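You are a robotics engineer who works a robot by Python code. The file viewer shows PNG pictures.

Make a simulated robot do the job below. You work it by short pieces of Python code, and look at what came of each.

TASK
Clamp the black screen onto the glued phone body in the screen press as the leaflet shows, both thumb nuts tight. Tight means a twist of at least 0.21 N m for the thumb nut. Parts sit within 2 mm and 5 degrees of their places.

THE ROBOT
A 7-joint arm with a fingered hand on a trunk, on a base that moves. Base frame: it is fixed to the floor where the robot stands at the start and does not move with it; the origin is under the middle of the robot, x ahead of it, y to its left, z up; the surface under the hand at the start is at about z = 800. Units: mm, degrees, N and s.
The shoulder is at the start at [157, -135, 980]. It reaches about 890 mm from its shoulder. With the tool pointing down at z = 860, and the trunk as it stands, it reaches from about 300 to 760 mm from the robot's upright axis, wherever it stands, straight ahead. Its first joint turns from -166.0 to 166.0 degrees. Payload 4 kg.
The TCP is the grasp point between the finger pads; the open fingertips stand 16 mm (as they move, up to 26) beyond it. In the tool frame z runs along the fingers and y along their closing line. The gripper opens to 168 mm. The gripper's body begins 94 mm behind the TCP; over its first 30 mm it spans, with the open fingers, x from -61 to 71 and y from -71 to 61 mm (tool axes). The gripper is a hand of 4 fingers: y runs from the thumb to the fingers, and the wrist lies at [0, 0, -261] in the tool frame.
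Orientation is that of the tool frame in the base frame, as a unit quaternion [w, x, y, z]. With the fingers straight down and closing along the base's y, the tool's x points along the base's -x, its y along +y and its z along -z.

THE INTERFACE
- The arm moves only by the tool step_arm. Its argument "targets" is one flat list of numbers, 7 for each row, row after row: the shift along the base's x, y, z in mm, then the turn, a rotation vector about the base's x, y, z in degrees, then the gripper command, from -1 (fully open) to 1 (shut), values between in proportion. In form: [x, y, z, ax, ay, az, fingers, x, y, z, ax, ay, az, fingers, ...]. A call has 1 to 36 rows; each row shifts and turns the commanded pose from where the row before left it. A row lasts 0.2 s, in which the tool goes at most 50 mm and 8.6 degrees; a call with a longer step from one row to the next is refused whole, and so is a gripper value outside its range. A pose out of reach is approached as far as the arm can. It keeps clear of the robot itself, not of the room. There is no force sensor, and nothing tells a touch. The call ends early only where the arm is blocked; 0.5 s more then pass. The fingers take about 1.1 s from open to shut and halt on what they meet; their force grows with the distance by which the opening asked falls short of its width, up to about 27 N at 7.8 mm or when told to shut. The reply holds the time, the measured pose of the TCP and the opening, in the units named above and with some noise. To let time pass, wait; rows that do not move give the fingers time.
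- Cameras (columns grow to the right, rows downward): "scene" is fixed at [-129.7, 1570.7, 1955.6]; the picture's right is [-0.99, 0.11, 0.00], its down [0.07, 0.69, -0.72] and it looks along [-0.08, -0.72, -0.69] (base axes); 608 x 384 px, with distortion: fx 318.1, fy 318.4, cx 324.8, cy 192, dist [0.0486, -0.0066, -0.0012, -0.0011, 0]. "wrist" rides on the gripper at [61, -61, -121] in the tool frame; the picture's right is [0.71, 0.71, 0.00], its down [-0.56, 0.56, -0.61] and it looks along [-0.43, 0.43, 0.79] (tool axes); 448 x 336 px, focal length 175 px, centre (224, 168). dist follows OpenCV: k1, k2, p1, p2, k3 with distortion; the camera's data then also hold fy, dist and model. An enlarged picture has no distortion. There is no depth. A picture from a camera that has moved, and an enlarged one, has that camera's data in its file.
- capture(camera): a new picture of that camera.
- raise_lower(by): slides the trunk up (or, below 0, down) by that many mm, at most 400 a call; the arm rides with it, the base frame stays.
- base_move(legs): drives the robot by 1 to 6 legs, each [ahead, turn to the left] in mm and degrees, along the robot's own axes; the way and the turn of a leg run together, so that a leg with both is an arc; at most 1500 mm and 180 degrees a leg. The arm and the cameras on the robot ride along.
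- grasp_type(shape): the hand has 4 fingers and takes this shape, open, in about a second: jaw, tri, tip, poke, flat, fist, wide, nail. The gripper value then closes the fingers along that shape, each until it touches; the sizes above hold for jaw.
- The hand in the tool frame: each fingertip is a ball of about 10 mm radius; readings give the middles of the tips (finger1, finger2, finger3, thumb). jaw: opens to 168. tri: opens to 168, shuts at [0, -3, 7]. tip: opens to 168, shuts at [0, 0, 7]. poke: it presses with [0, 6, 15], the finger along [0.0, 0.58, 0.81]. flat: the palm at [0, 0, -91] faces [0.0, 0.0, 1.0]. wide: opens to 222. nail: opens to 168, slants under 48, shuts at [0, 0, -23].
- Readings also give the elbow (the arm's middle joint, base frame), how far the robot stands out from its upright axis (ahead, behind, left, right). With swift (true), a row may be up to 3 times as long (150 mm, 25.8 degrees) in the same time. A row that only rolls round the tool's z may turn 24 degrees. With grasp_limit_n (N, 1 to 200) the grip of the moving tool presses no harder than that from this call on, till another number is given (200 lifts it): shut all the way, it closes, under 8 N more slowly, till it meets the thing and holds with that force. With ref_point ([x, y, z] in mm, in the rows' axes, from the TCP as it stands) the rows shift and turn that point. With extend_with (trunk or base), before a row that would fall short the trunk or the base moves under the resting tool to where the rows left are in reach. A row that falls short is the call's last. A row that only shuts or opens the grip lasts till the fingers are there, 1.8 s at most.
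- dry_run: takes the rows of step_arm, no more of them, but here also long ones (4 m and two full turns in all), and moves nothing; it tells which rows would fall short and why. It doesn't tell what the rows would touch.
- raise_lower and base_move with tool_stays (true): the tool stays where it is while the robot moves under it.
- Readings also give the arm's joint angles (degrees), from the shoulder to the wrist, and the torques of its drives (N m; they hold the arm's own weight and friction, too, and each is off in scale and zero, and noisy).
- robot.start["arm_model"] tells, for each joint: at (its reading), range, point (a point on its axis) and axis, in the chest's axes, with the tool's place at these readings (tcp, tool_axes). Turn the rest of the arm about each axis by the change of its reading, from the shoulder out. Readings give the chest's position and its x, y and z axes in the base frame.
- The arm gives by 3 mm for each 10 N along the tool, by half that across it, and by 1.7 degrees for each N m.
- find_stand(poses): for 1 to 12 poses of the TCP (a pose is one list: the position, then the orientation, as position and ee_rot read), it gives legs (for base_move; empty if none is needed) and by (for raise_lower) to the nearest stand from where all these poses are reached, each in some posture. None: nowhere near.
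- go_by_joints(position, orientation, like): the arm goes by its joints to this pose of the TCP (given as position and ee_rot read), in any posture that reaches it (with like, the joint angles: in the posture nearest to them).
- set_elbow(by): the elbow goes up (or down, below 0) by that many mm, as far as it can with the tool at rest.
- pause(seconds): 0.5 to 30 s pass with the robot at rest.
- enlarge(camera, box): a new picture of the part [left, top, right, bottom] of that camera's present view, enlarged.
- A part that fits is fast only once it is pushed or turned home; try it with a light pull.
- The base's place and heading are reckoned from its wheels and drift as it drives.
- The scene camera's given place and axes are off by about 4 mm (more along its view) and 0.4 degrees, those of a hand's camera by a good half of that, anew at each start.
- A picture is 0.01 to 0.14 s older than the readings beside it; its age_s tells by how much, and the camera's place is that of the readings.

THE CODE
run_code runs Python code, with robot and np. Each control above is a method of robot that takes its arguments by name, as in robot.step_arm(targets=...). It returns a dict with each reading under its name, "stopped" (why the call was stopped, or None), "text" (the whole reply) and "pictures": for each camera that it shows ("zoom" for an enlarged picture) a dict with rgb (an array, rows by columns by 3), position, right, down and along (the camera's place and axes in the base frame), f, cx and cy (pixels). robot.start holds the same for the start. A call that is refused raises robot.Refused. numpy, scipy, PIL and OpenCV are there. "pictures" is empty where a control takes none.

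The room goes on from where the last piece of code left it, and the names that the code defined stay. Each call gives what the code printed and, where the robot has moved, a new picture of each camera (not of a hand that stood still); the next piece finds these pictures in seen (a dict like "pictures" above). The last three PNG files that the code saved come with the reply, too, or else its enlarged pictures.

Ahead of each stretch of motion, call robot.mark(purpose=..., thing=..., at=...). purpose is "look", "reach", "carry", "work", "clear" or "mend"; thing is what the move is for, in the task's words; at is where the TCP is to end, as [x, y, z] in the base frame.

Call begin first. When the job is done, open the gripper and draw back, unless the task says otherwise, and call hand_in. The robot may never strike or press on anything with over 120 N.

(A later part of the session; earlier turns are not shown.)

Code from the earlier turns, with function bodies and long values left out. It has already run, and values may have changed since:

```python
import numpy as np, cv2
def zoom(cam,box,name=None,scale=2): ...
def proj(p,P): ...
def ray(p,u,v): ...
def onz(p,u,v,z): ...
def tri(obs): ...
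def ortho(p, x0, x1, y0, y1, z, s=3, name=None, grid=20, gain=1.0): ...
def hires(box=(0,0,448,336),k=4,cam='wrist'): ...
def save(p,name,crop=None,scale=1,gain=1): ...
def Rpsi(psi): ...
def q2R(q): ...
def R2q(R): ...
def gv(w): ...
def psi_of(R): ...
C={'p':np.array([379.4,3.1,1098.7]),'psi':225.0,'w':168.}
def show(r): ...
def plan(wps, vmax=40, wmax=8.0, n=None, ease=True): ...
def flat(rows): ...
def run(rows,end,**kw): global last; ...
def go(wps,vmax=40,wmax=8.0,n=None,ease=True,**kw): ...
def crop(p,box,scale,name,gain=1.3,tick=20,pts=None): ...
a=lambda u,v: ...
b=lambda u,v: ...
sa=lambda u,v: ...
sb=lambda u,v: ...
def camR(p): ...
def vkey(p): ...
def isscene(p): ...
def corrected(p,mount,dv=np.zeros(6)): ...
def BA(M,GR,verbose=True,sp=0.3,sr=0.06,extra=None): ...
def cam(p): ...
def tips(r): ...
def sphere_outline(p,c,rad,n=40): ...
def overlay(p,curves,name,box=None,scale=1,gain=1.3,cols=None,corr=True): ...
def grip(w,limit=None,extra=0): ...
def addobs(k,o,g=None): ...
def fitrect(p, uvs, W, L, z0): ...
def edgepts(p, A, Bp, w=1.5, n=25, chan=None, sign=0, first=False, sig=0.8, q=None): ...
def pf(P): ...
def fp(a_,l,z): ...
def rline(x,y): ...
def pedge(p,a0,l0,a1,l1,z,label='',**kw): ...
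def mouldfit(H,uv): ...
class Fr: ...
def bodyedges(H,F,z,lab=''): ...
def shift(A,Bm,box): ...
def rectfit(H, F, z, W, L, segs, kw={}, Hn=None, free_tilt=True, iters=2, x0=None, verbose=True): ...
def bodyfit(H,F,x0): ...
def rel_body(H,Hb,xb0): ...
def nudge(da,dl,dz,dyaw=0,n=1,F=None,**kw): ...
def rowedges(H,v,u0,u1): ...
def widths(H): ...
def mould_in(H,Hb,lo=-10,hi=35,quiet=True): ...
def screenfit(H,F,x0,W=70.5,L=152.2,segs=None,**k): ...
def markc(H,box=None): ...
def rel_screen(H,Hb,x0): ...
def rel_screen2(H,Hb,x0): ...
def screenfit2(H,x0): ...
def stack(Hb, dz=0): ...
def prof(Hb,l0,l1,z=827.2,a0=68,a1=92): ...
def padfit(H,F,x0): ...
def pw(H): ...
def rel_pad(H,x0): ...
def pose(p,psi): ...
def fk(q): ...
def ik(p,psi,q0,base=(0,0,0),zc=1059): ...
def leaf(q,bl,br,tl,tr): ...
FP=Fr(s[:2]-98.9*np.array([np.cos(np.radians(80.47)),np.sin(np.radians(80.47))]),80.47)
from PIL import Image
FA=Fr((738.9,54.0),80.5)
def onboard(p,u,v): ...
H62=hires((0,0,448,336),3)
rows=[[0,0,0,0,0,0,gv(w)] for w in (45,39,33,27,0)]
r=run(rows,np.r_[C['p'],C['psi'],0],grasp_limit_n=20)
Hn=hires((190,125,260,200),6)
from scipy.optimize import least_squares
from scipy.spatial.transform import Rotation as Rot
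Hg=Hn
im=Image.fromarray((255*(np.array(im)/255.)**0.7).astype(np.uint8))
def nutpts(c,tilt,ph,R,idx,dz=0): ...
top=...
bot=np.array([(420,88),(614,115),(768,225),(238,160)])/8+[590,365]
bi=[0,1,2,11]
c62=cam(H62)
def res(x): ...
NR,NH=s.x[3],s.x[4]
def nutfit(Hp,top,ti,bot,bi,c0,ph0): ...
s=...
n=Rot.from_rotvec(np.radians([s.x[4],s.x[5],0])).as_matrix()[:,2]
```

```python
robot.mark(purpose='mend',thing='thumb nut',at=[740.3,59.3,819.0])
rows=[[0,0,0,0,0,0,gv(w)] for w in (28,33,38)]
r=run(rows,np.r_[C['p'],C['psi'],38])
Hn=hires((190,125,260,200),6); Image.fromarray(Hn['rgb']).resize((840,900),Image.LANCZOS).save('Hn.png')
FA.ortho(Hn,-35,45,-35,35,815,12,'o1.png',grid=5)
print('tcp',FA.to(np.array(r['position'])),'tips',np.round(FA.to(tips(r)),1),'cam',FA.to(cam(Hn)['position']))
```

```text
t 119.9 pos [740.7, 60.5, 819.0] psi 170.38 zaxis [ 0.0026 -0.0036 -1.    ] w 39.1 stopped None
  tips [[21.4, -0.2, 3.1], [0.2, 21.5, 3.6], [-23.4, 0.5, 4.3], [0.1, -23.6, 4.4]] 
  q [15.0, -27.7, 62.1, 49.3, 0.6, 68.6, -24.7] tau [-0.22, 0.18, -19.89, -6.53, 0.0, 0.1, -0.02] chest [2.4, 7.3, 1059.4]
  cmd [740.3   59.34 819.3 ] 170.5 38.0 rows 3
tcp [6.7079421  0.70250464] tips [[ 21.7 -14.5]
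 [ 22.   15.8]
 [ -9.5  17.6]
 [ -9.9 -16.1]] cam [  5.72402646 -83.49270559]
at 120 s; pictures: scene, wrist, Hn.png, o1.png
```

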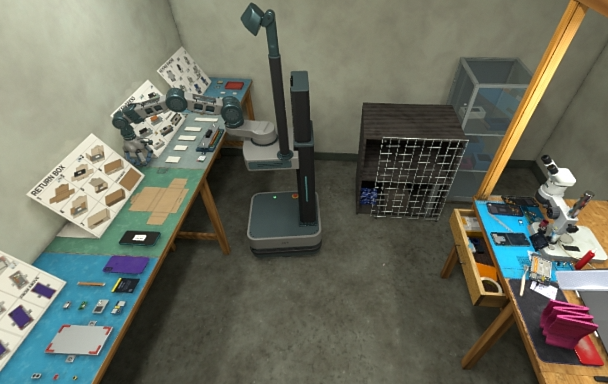

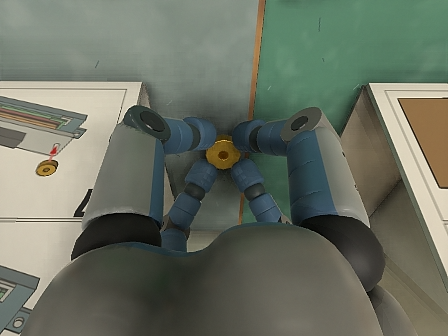

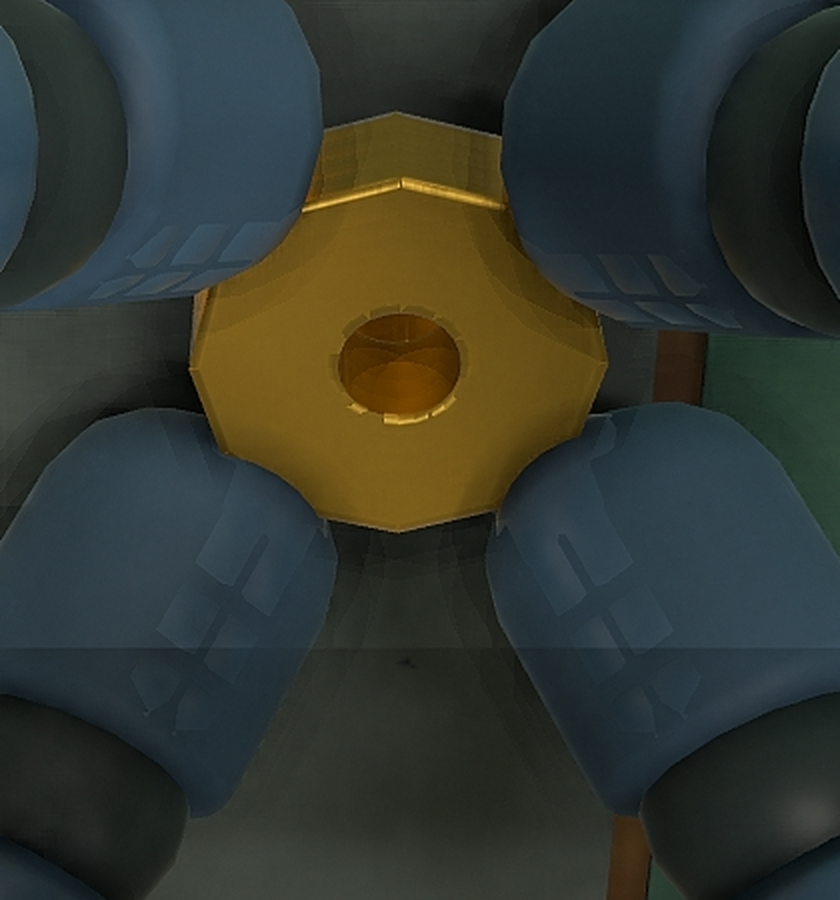

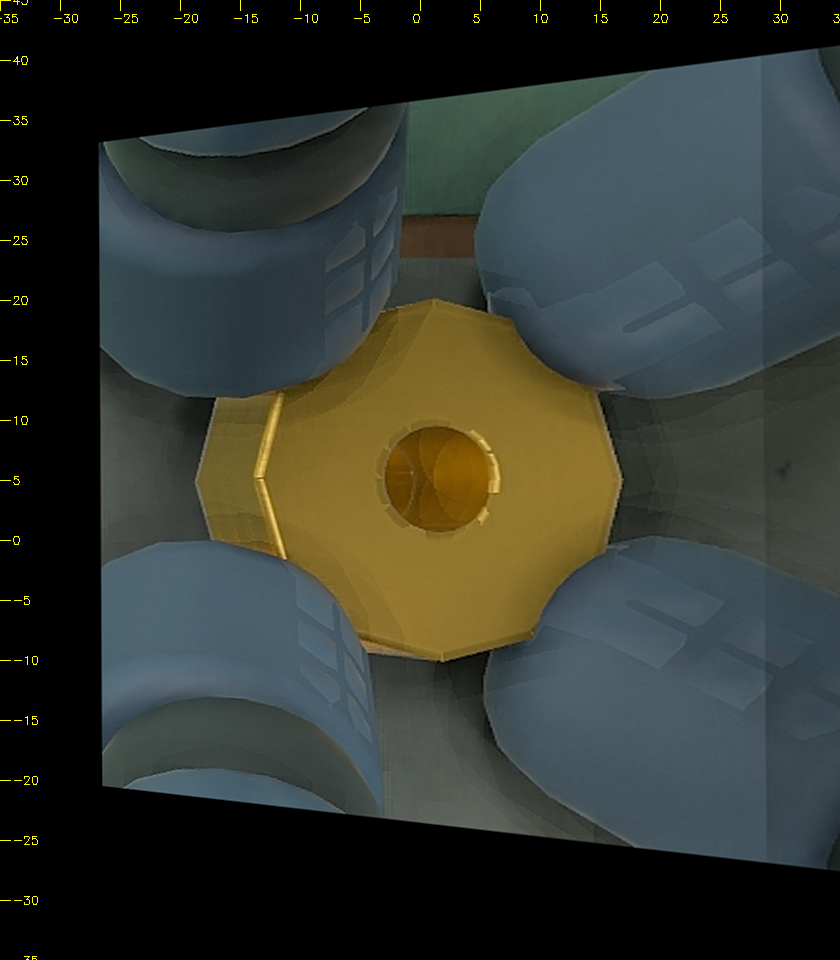

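```python
rows=[[0,0,0,0,0,0,gv(w)] for w in (44,38,32,0)]
r=run(rows,np.r_[C['p'],C['psi'],0],grasp_limit_n=9)
Hg=hires((190,125,260,200),6)
def nutcrop(Hg,name='Hg.png'):
    im=Image.fromarray(Hg['rgb']).crop((80,40,320,290)).resize((960,1000),Image.BICUBIC)
    Image.fromarray((255*(np.array(im)/255.)**0.7).astype(np.uint8)).save(name)
nutcrop(Hg)
FA.ortho(Hg,-35,45,-35,35,815,12,'o1.png',grid=5)
print('tcp',FA.to(np.array(r['position'])),'tips',np.round(FA.to(tips(r)),1),'cam',FA.to(cam(Hg)['position']))
```

```text
t 121.9 pos [740.7, 60.5, 818.7] psi 170.38 zaxis [ 0.0026 -0.0036 -1.    ] w 32.7 stopped None
  tips [[21.1, 0.0, 3.9], [-0.4, 21.2, 4.0], [-21.4, 0.0, 5.2], [0.0, -22.6, 4.7]] 
  q [15.0, -27.7, 62.1, 49.3, 0.6, 68.6, -24.7] tau [-0.21, 0.37, -20.16, -6.78, 0.0, 0.02, 0.02] chest [2.5, 7.3, 1059.4]
  cmd [740.3   59.34 819.3 ] 170.5 0.0 rows 4
tcp [6.7079421  0.70250464] tips [[ 21.6 -14.2]
 [ 21.4  16. ]
 [ -8.5  15.8]
 [ -9.3 -15.3]] cam [  5.92159726 -83.52547869]
at 122 s; pictures: scene, wrist, Hg.png, o1.png
```

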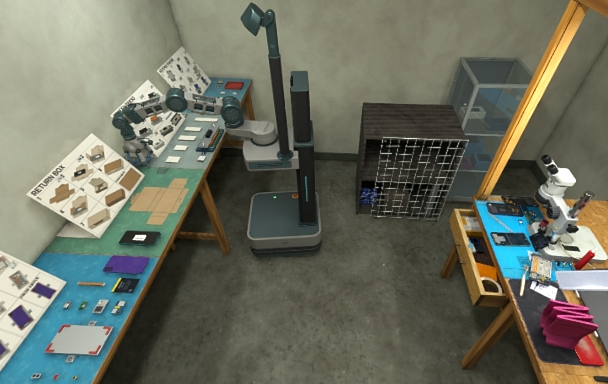

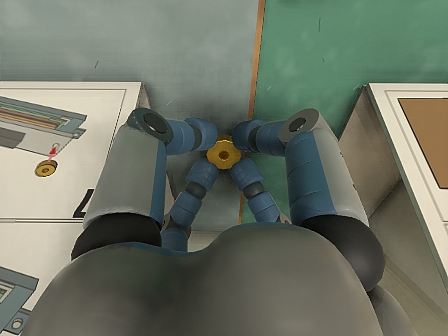

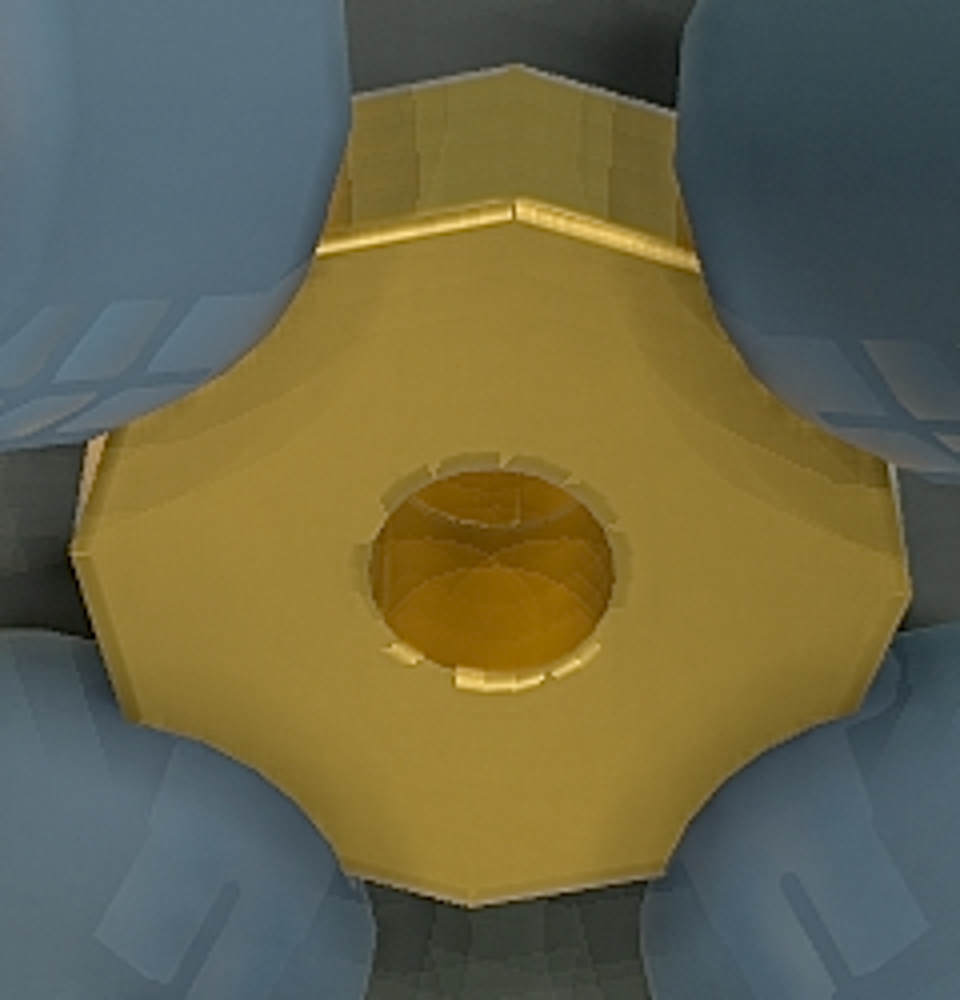

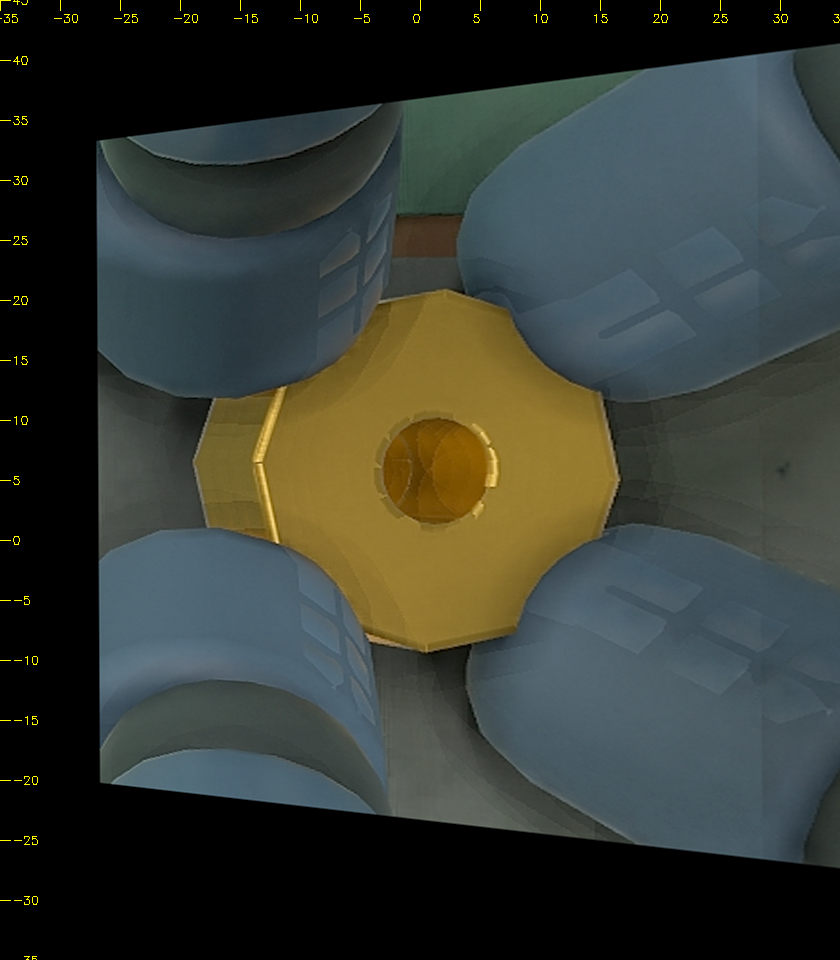

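```python
s=nutfit(Hg,np.array([(515,198),(913,594),(472,908),(70,551)])/4+[80,40],[0,3,6,9],np.array([(515,64)])/4+[80,40],[0],[740,59,817],170)
print(np.round(s.x,2),np.round(s.fun,2))
n=Rot.from_rotvec(np.radians([s.x[4],s.x[5],0])).as_matrix()[:,2]
print('centre FA',FA.to(s.x[:3]),'axis lean (a,l) deg',np.degrees([n[:2]@FA.u,n[:2]@FA.v]))
Rt=q2R(r['ee_rot']); print('tool axis lean',np.degrees([-Rt[:2,2]@FA.u,-Rt[:2,2]@FA.v]))
cg=cam(Hg); Rc=np.stack([cg['right'],cg['down'],cg['along']],1)
nut_cam=(s.x[:3]-cg['position'])@Rc; nut_ax=n@Rc; print('in cam',nut_cam,nut_ax)
print('in tool',(s.x[:3]-np.array(r['position']))@Rt, n@Rt)
print([ (j['at'],j['range']) for j in robot.start['arm_model']['joints']] if 'joints' in robot.start['arm_model'] else robot.start['arm_model'])
```

```text
[740.02  59.64 816.67 167.82   0.27  -0.99] [-0.09 -0.28 -0.16  0.01 -0.05 -0.23 -0.11  0.47  0.41  0.03]
centre FA [5.74470979 0.1693905 ] axis lean (a,l) deg [-0.42966892 -0.92772331]
tool axis lean [ 0.17910046 -0.18306494]
in cam [ -0.14475479 -10.59017615 149.17791684] [-0.01058509  0.60401792 -0.79690044]
in tool [-0.29720791 -1.05757867  2.02881984] [ 0.00164401 -0.01670647 -0.99985909]
{'at': [54.2, -79.2, -12.15, 102.15, -24.37, 89.99, -40.62], 'range': [[-164.0, 164.0], [-135.0, 135.0], [-84.0, 118.0], [2.0, 147.0], [-84.0, 84.0], [-115.0, 115.0], [-172.0, 172.0]], 'point': [[60.0, 0.0, -159.7], [157.1, -134.6, -79.7], [157.1, -134.6, 0.1], [138.9, -143.1, 264.0], [330.6, -53.7, 300.0], [379.4, 3.1, 300.0], [379.4, 3.1, 230.0]], 'axis': [[0.0, 0.0, -1.0], [0.0, 0.0, -1.0], [-0.4226, 0.9063, 0.0], [-0.4226, 0.9063, 0.0], [-0.0001, 0.0, -1.0], [-0.759, 0.6511, 0.0], [0.0, 0.0, -1.0]], 'slides': [False, False, False, False, False, False, False], 'tcp': [379.4, 3.1, 39.2], 'tool_axes':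 [[-1.0, 0.0001, 0.0], [0.0001, 1.0, 0.0], [0.0, 0.0, -1.0]]}
at 122 s; pictures: none, as the robot has not moved
```

```python
SL=FP.at(98.8,0.3,858.8); SR=FP.at(-99.2,0.3,858.8); print(SL,SR)
for nm,S in(('L',SL),('R',SR)):
    q=np.array([58.5,-61.3,3.7,137.2,-0.1,39.1,56.0])
    for psi in (80.5,170.5,260.5):
        q,e=ik(np.r_[S[:2],875],psi,q,base=(4.2,5.1,-1.3)); print(nm,psi,np.round(q,1),round(e,2))
wps=[(FA.at(8,-2,836),170.5,0),(FA.at(16,-22,860),170.5,0),(FA.at(18,-70,895),178,0),([540,25,915],218,0),(np.r_[SL[:2],909],260.5,0)]
rows,end=plan(wps,vmax=36,wmax=8)
print(len(rows)); d=robot.dry_run(targets=flat(rows)); print(d['text'][:400]); print(d.keys())
P=np.cumsum(np.array(rows)[:,:6],0)[:, [0,1,2,5]]+np.r_[C['p'],C['psi']]
print(np.round(np.c_[P,FA.to(P[:,:2])],1))
```

```text
[423.5798826  -39.31707926 858.8       ] [ 390.79821037 -234.58449069  858.8       ]
L 80.5 [ 47.5 -66.9   1.2 135.8   0.   43.   72.6] 0.0
L 170.5 [ 52.5 -73.    3.8 132.6   0.   43.6 -16.3] 0.0
L 260.5 [  56.2  -77.3    5.7  130.2    0.    44.1 -105.8] 0.0
R 80.5 [ 69.5 -54.2   5.2 130.9   0.   43.9  37.8] 0.0
R 170.5 [ 76.4 -63.    8.3 126.8   0.   44.9 -50.2] 0.0
R 260.5 [  81.6  -69.4   10.8  123.4    0.    45.7 -139. ] 0.0
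16
every row is in reach
fingertips at the last pose, as now bent (base frame): [[406.0, -51.0, 905.0], [411.0, -22.0, 905.0], [441.0, -26.0, 904.0], [437.0, -58.0, 904.0]]
dict_keys(['stopped', 'text', 'every row is in reach', 'fingertips at the last pose, as now bent (base frame)', 'pictures'])
[[ 738.7   61.7  834.   170.5    7.6   -1.5]
 [ 720.8   73.   859.   170.5   15.8  -21. ]
 [ 695.7   80.4  882.   173.4   18.9  -47. ]
 [ 668.9   83.2  896.1  178.8   17.3  -73.8]
 [ 643.6   78.7  902.3  184.8    8.6  -98.1]
 [ 618.4   68.8  907.4  192.    -5.3 -121.3]
 [ 593.7   55.8  911.2  199.9  -22.2 -143.5]
 [ 569.7   41.6  913.8  207.9  -40.1 -164.8]
 [ 546.7   28.5  914.9  215.7  -56.9 -185.3]
 [ 524.8   17.4  915.   223.1  -71.4 -205.1]
 [ 503.5    6.4  914.8  230.4  -85.8 -224.3]
 [ 482.9   -4.6  914.4  237.8 -100.1 -242.9]
 [ 462.9  -15.7  913.4  245.1 -114.3 -260.7]
 [ 443.8  -26.9  911.8  252.4 -128.5 -277.7]
 [ 429.9  -35.4  910.   257.9 -139.1 -290. ]
 [ 423.6  -39.3  909.   260.5 -144.1 -295.6]]
at 122 s; pictures: scene, wrist
```

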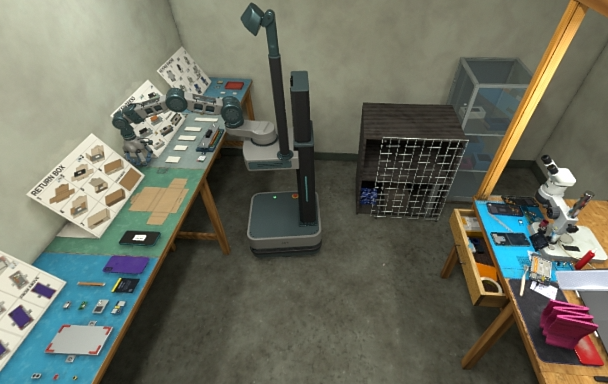

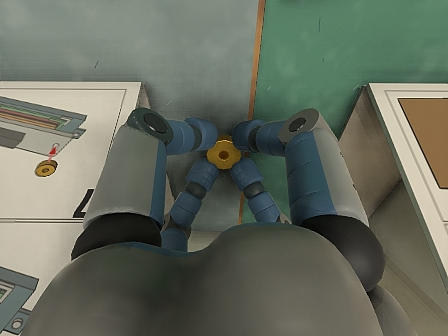

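```python
robot.mark(purpose='carry',thing='thumb nut',at=[423.6,-39.3,873.0])
wps=[(FA.at(8,-2,836),170.5,0),(FA.at(17,-22,860),170.5,0),(FA.at(19,-70,895),182,0),([540,25,915],240,0),(np.r_[SL[:2],909],305,0)]
rows,end=plan(wps,vmax=26,wmax=8.2)
print(len(rows))
r=run(rows,end)
H64=hires((160,100,290,200),6); Image.fromarray(H64['rgb']).resize((1170,900),Image.LANCZOS).save('H64.png')
zs2=zoom('scene',[195,115,230,150],'zs2.png')
```

```text
22
t 126.7 pos [422.7, -39.3, 908.4] psi -54.98 zaxis [ 0.0031  0.0026 -1.    ] w 32.5 stopped None
  tips [[20.8, 0.3, 3.9], [0.5, 19.7, 4.1], [-21.4, 0.0, 5.2], [0.1, -21.7, 5.3]] 
  q [61.1, -82.2, 3.9, 124.3, -0.2, 51.6, -150.2] tau [-0.11, 0.29, -9.39, -6.12, -0.06, 0.0, 0.07] chest [2.6, 6.5, 1059.7]
  cmd [423.58 -39.32 909.  ] 305.0 0.0 rows 22
at 127 s; pictures: scene, wrist, H64.png, zs2.png
```

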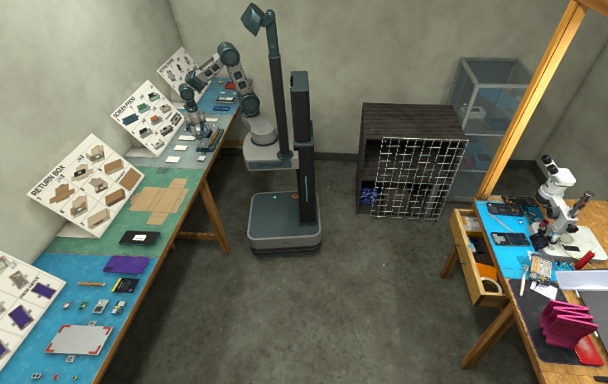

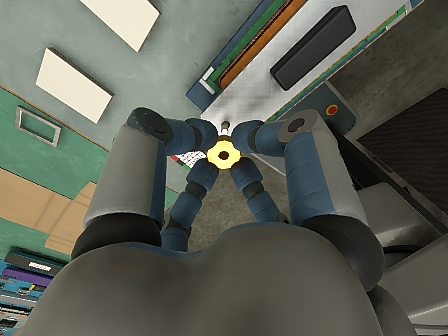

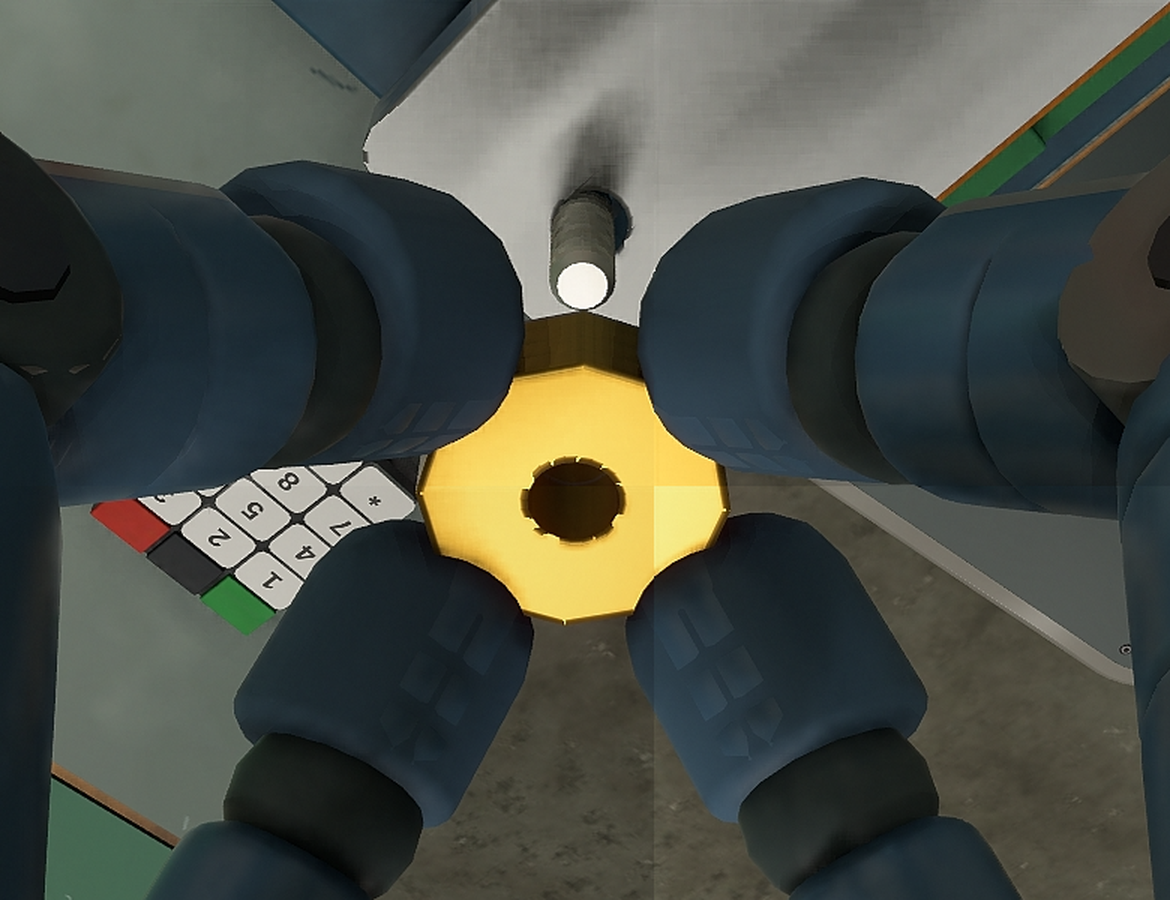

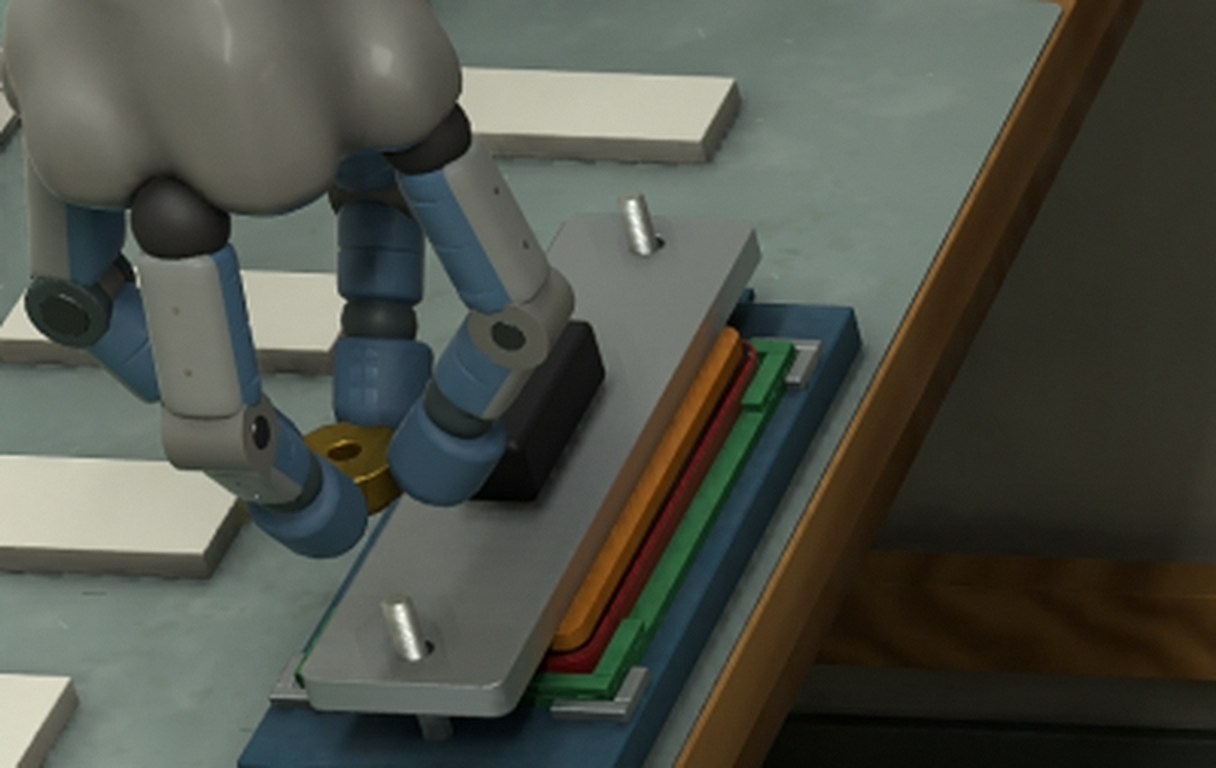

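```python
c4=cam(H64)
s=nutfit(H64,np.array([(585,365),(730.5,510),(565,625),(417.5,493)])/1.5,[0,3,6,9],np.array([(584,311)])/1.5,[0],[423,-39,906],300)
print(np.round(s.x,2),np.round(s.fun,2))
n=Rot.from_rotvec(np.radians([s.x[4],s.x[5],0])).as_matrix()[:,2]
Rc=np.stack([c4['right'],c4['down'],c4['along']],1)
print('in cam',(s.x[:3]-c4['position'])@Rc,n@Rc,'before',nut_cam,nut_ax)
Nc=c4['position']+Rc@nut_cam; print('nut by earlier fit',Nc,Rc@nut_ax)
g=cv2.cvtColor(H64['rgb'],cv2.COLOR_RGB2GRAY)
m=(g[170:210,366:410]>235); ys,xs=np.nonzero(m); uc,vc=xs.mean()+366.5,ys.mean()+170.5; print(uc,vc,m.sum())
for z in (857.8,858.8,859.8): print('stud',z,onz(c4,uc,vc,z))
print('nut bottom',s.x[:3]-14.1*n, 'lean',np.degrees(n[:2]))
print('vertical in cam tool', q2R(r['ee_rot'])[:,2])
FP.ortho(H64,80,118,-20,20,840,20,'o1.png',grid=5)
```

```text
[423.82 -39.01 905.1  301.65  -0.28  -0.58] [-0.01 -0.64  0.12  0.19  0.02 -0.66 -0.45  0.55  0.31  0.56]
in cam [ -0.15331765 -10.46451136 150.12332433] [ 0.00059217  0.62369201 -0.78166996] before [ -0.14475479 -10.59017615 149.17791684] [-0.01058509  0.60401792 -0.79690044]
nut by earlier fit [424.20085614 -39.57714452 905.77188804] [ 0.01330101 -0.00896687  0.99987133]
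388.42396907216494 190.58762886597938 776
stud 857.8 [422.70334398 -38.67397641 857.8       ]
stud 858.8 [422.98918413 -39.07809174 858.8       ]
stud 859.8 [423.27502428 -39.48220706 859.8       ]
nut bottom [423.96056155 -39.0830663  891.00545831] lean [-0.58447221  0.27936614]
vertical in cam tool [ 0.00306336  0.00257146 -0.999992  ]
at 127 s; pictures: o1.png
```

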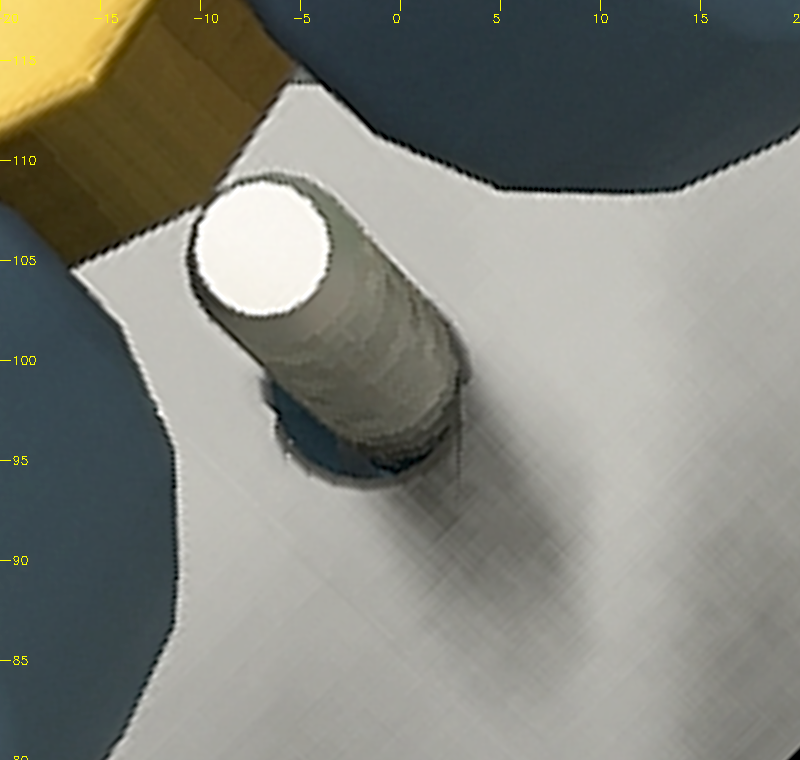

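```python
P0=C['p'][:2]+[-1.0,0.2]
r=go([(np.r_[P0,879],305,0)],n=4)
r=go([(np.r_[P0,873.5],305,0)],n=3)
H65=hires((160,100,290,200),6); Image.fromarray(H65['rgb']).resize((1170,900),Image.LANCZOS).save('H65.png')
zs2=zoom('scene',[198,128,218,146],'zs2.png')
```

```text
t 128.0 pos [421.9, -39.6, 879.1] psi -55.14 zaxis [-0.001   0.0044 -1.    ] w 32.5 stopped None
  tips [[20.8, 0.3, 3.9], [0.5, 19.7, 4.1], [-21.4, 0.0, 5.2], [0.1, -21.7, 5.3]] 
  q [60.9, -82.1, 7.6, 126.8, -0.2, 45.5, -150.0] tau [0.11, -0.14, -10.35, -5.37, 0.05, -0.1, 0.07] chest [2.8, 6.6, 1059.7]
  cmd [422.58 -39.12 879.  ] 305.0 0.0 rows 4
t 129.1 pos [420.8, -39.8, 874.5] psi -54.66 zaxis [-0.0026  0.0031 -1.    ] w 32.5 stopped None
  tips [[21.2, 0.1, 4.1], [0.5, 19.7, 4.1], [-21.4, 0.0, 5.2], [0.1, -21.7, 5.3]] 
  q [60.9, -82.1, 8.3, 127.2, -0.2, 44.4, -150.4] tau [-0.07, 0.25, -9.94, -5.45, 0.05, -0.12, 0.03] chest [2.7, 6.6, 1059.7]
  cmd [422.58 -39.12 873.5 ] 305.0 0.0 rows 3
at 129 s; pictures: scene, wrist, H65.png, zs2.png
```

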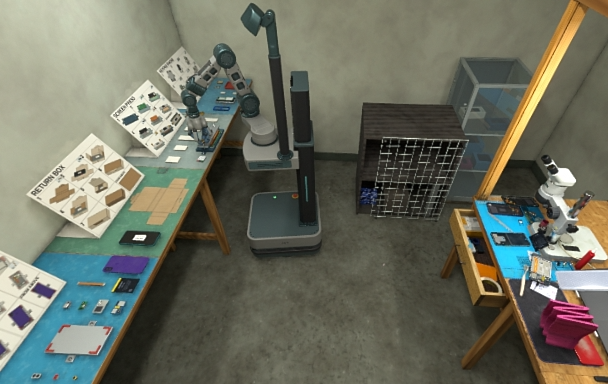

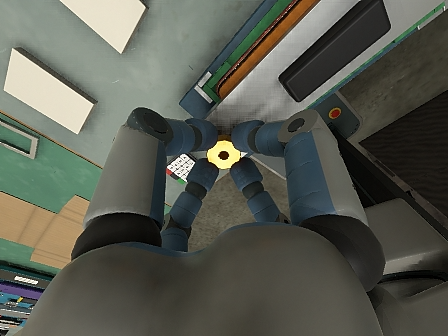

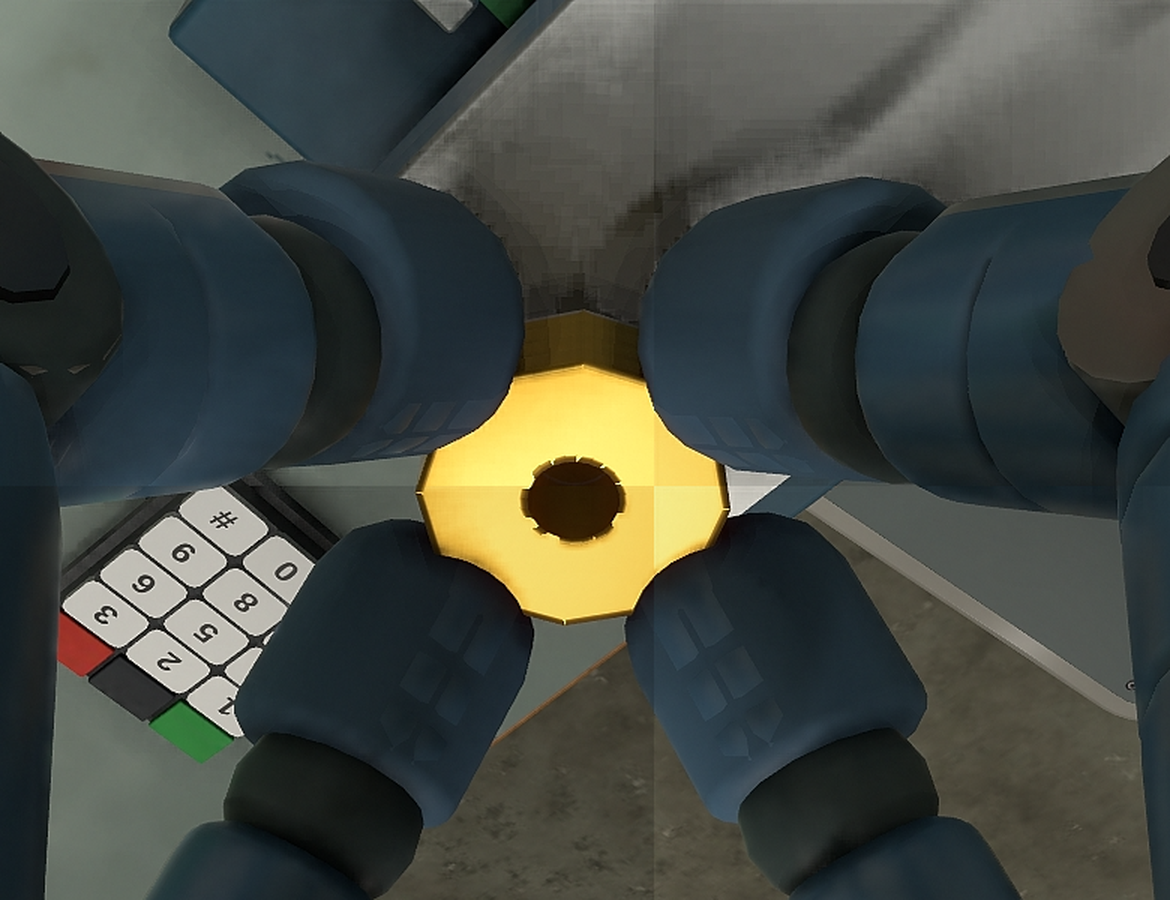

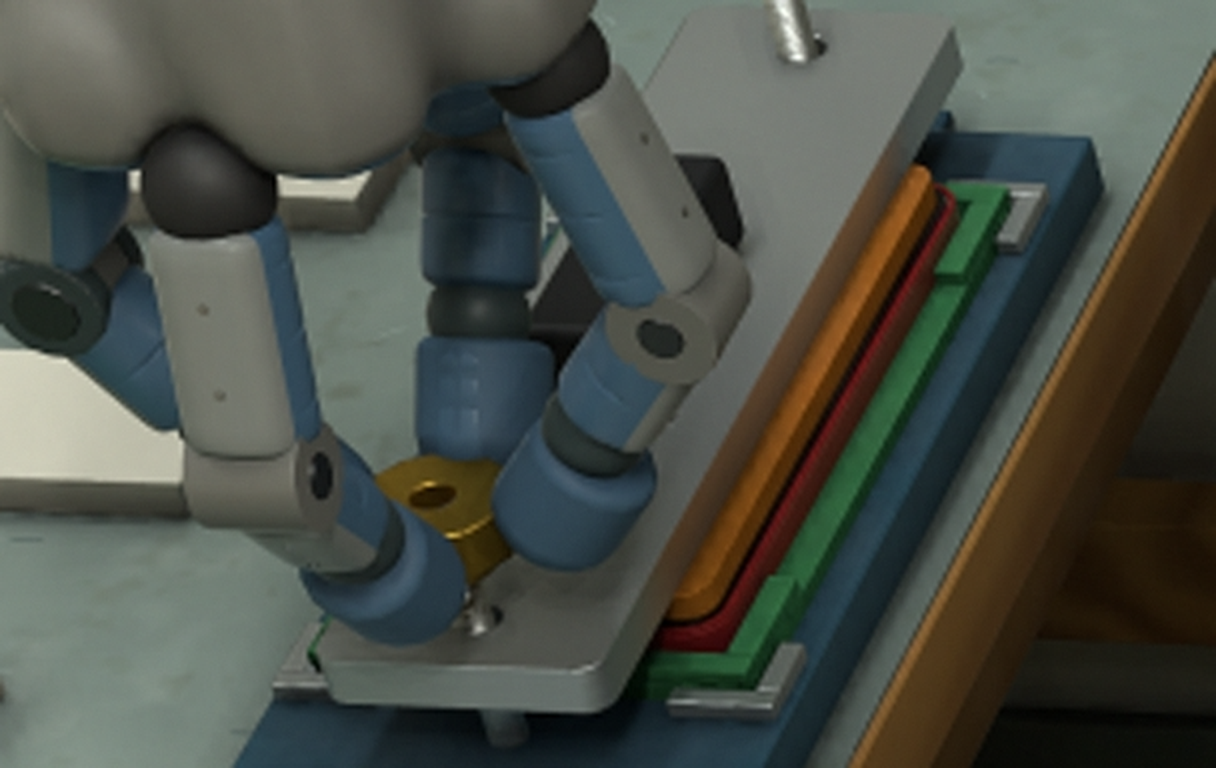

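```python
robot.mark(purpose='work',thing='thumb nut',at=[423.0,-38.8,868.0])
r=go([(np.r_[P0+[0.5,0.3],870.3],305,0)],n=2)
H66=hires((160,100,290,200),6); Image.fromarray(H66['rgb']).resize((1170,900),Image.LANCZOS).save('H66.png')
zs2=zoom('scene',[198,128,218,146],'zs2.png')
```

```text
t 130.0 pos [422.5, -38.3, 870.9] psi -54.66 zaxis [-0.0013  0.0015 -1.    ] w 32.8 stopped None
  tips [[21.2, 0.1, 4.1], [0.5, 19.7, 4.1], [-21.4, 0.0, 5.2], [0.1, -21.7, 5.3]] 
  q [60.7, -81.9, 8.8, 127.2, -0.2, 43.9, -150.4] tau [0.02, -0.01, -10.51, -5.74, -0.13, -0.45, -0.01] chest [2.5, 6.5, 1059.7]
  cmd [423.08 -38.82 870.3 ] 305.0 0.0 rows 2
at 130 s; pictures: scene, wrist, H66.png, zs2.png
```

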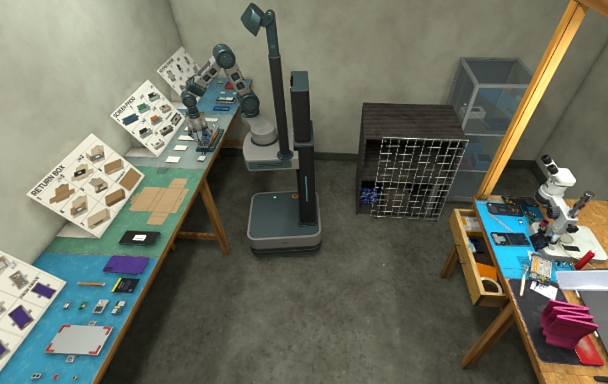

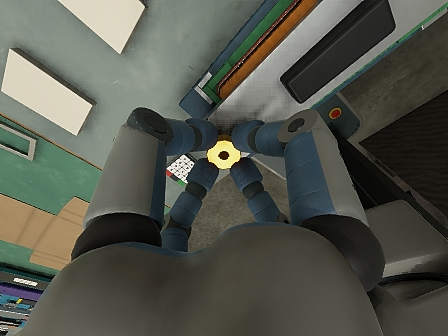

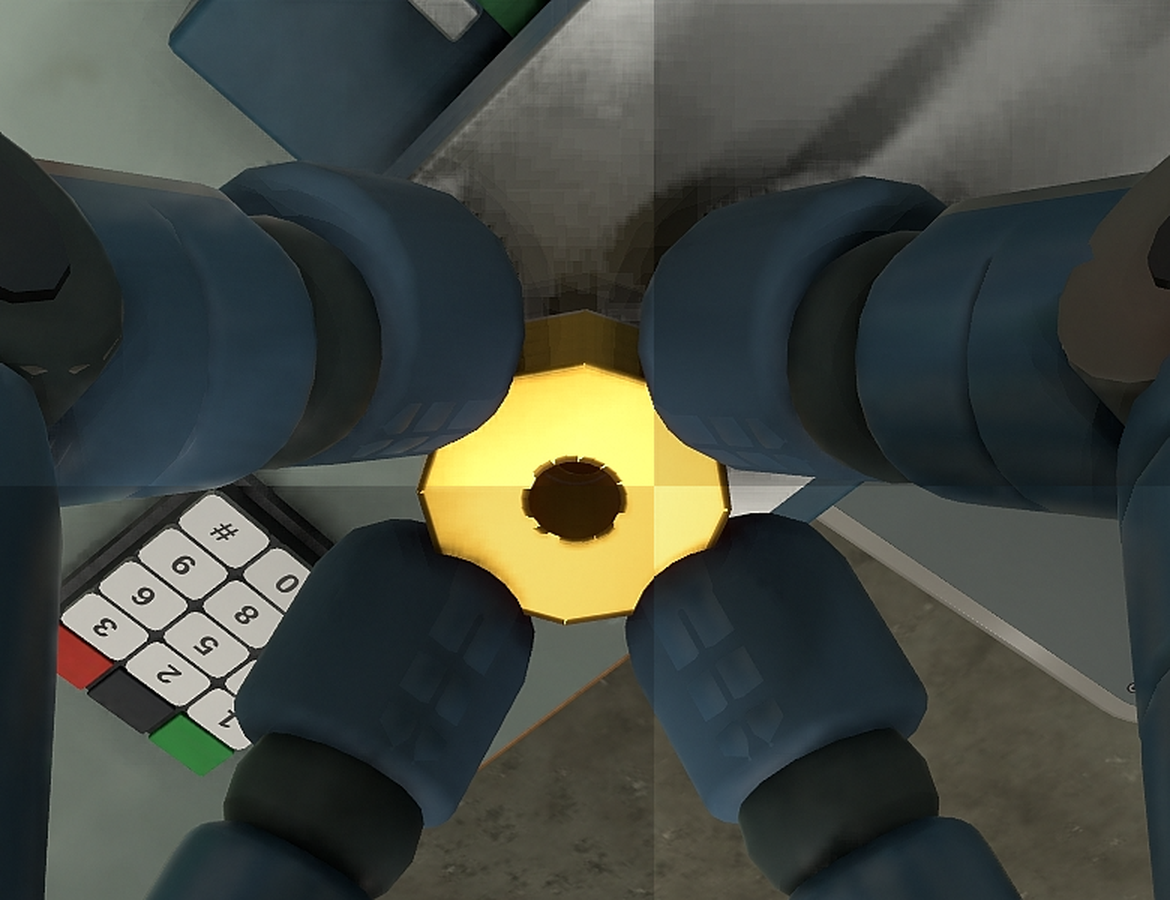

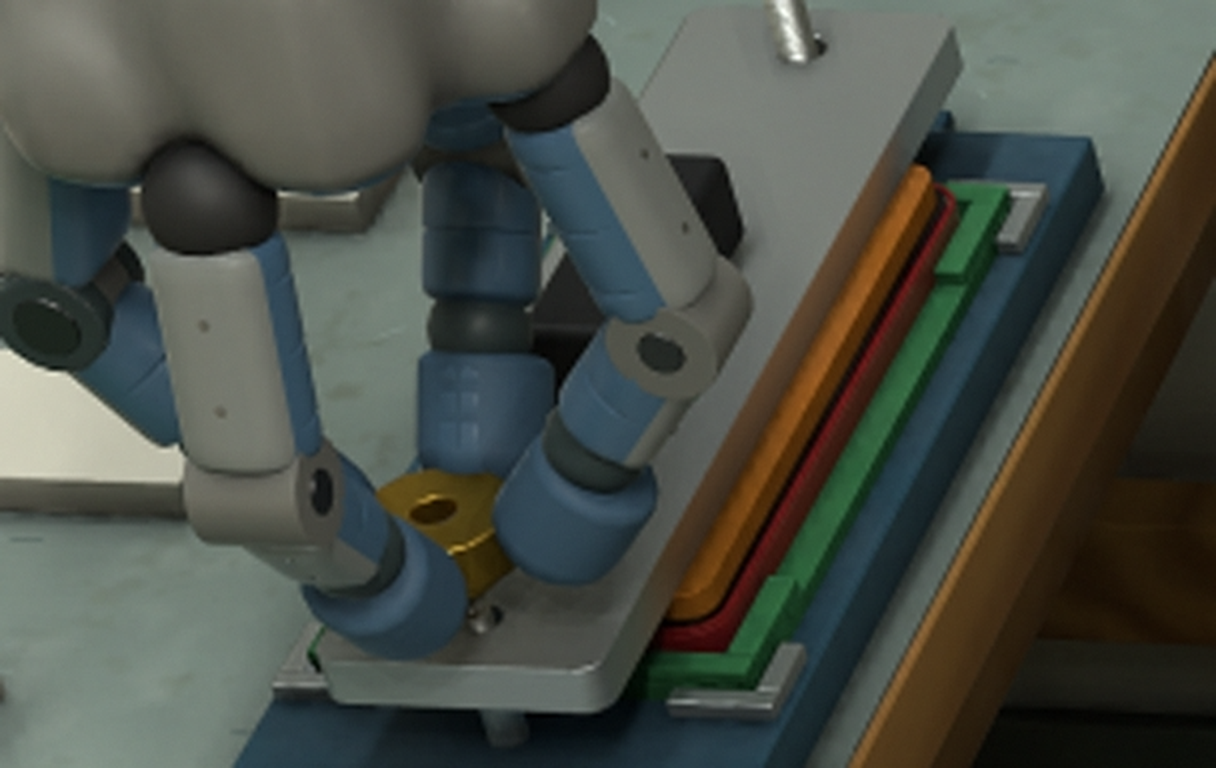

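```python
r=go([(np.r_[P0+[0.2,0.1],867.3],305,0)],n=2)
def bore(name='bore.png',box=(206,136,242,172)):
    p=robot.enlarge(camera='wrist',box=list(box))['pictures']['zoom']
    im=Image.fromarray((255*(p['rgb']/255.)**0.55).astype(np.uint8)); im=im.resize((im.width*2,im.height*2),Image.BICUBIC); im.save(name); return p
p=bore()
zs2=zoom('scene',[198,128,218,146],'zs2.png')
```

```text
t 130.9 pos [422.9, -39.2, 867.4] psi -54.66 zaxis [ 0.0002  0.0028 -1.    ] w 32.5 stopped None
  tips [[20.8, -0.6, 4.8], [0.5, 19.7, 4.1], [-21.4, 0.0, 5.2], [0.1, -21.7, 5.3]] 
  q [60.7, -81.9, 9.2, 127.5, -0.2, 43.2, -150.4] tau [-0.31, 0.32, -9.92, -5.67, -0.04, -0.23, 0.01] chest [2.6, 6.5, 1059.7]
  cmd [422.78 -39.02 867.3 ] 305.0 0.0 rows 2
at 131 s; pictures: scene, wrist, bore.png, zs2.png
```

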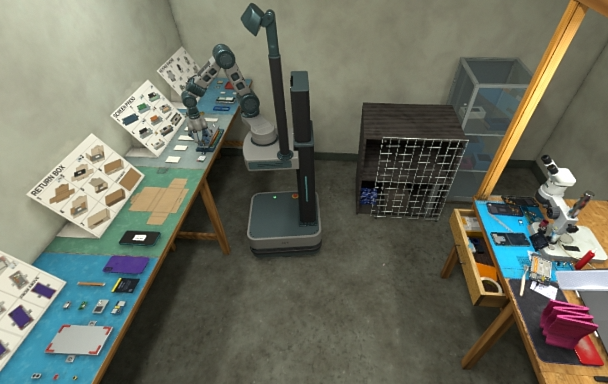

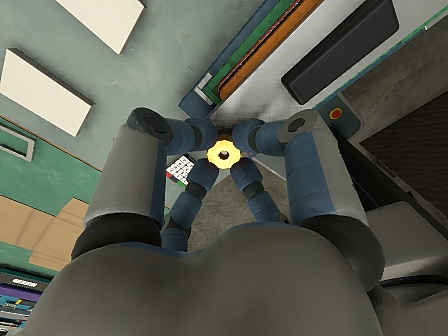

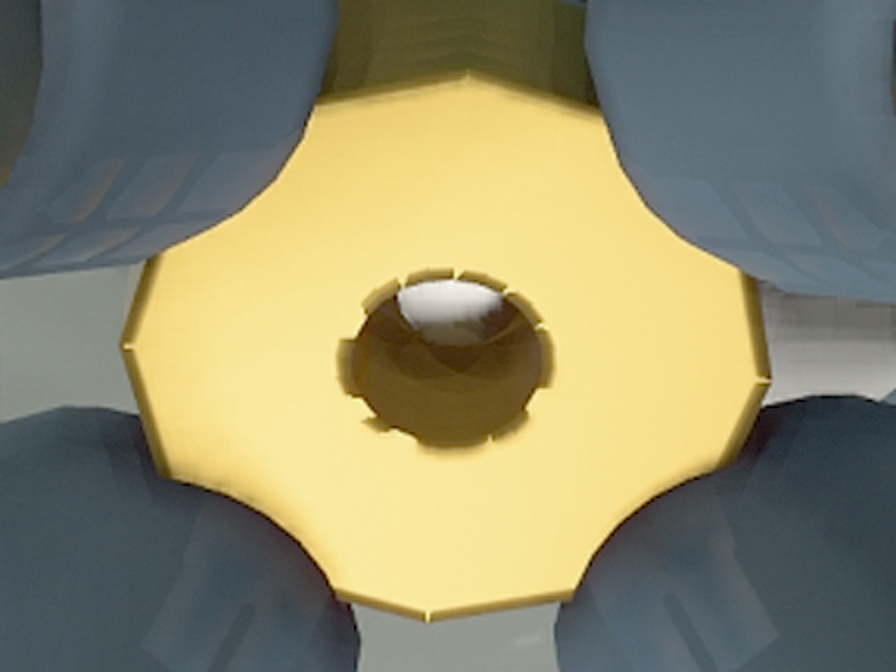

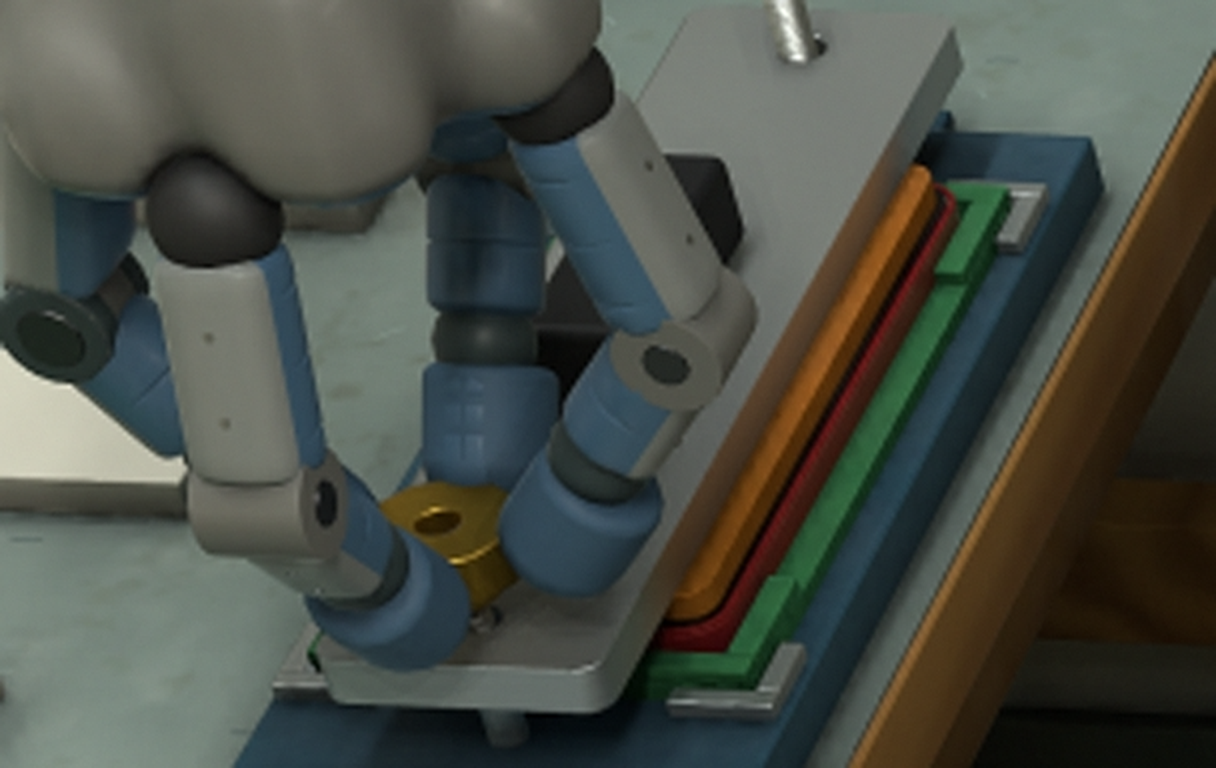

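```python
for i in range(3):
    r=go([(C['p']+[0,0,-3],305,0)],n=1)
    if r['joint torques'][2]>-9.0: break
p=bore()
zs2=zoom('scene',[198,128,218,146],'zs2.png')
```

```text
t 131.5 pos [421.1, -39.1, 864.5] psi -54.66 zaxis [-0.0026  0.0031 -1.    ] w 33.3 stopped None
  tips [[21.4, -0.3, 4.4], [0.5, 19.7, 4.1], [-21.9, -0.5, 4.4], [0.1, -21.7, 5.3]] 
  q [60.7, -81.9, 9.7, 127.7, -0.2, 42.5, -150.4] tau [-0.55, 0.0, -10.66, -6.29, -0.01, -0.41, 0.01] chest [2.6, 6.5, 1059.7]
  cmd [422.78 -39.02 864.3 ] 305.0 0.0 rows 1
t 132.1 pos [422.5, -39.0, 863.6] psi -54.66 zaxis [-0.0013  0.0015 -1.    ] w 32.7 stopped None
  tips [[21.4, -0.3, 4.4], [0.5, 19.7, 4.1], [-21.9, -0.5, 4.4], [0.1, -21.7, 5.3]] 
  q [60.7, -81.8, 9.9, 127.7, -0.2, 42.4, -150.5] tau [-0.46, 0.48, -9.59, -5.72, 0.18, -0.77, 0.02] chest [2.2, 6.6, 1059.8]
  cmd [422.78 -39.02 861.3 ] 305.0 0.0 rows 1
t 132.6 pos [422.8, -39.2, 862.6] psi -54.66 zaxis [ 0.0046  0.0039 -1.    ] w 33.2 stopped None
  tips [[21.4, -0.3, 4.4], [0.5, 19.7, 4.1], [-21.9, -0.5, 4.4], [0.1, -21.7, 5.3]] 
  q [60.7, -81.9, 10.0, 127.9, -0.1, 41.9, -150.5] tau [-0.73, 0.32, -7.03, -3.58, -0.01, -0.61, 0.0] chest [1.7, 6.3, 1059.2]
  cmd [422.78 -39.02 858.3 ] 305.0 0.0 rows 1
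at 133 s; pictures: scene, wrist, bore.png, zs2.png
```

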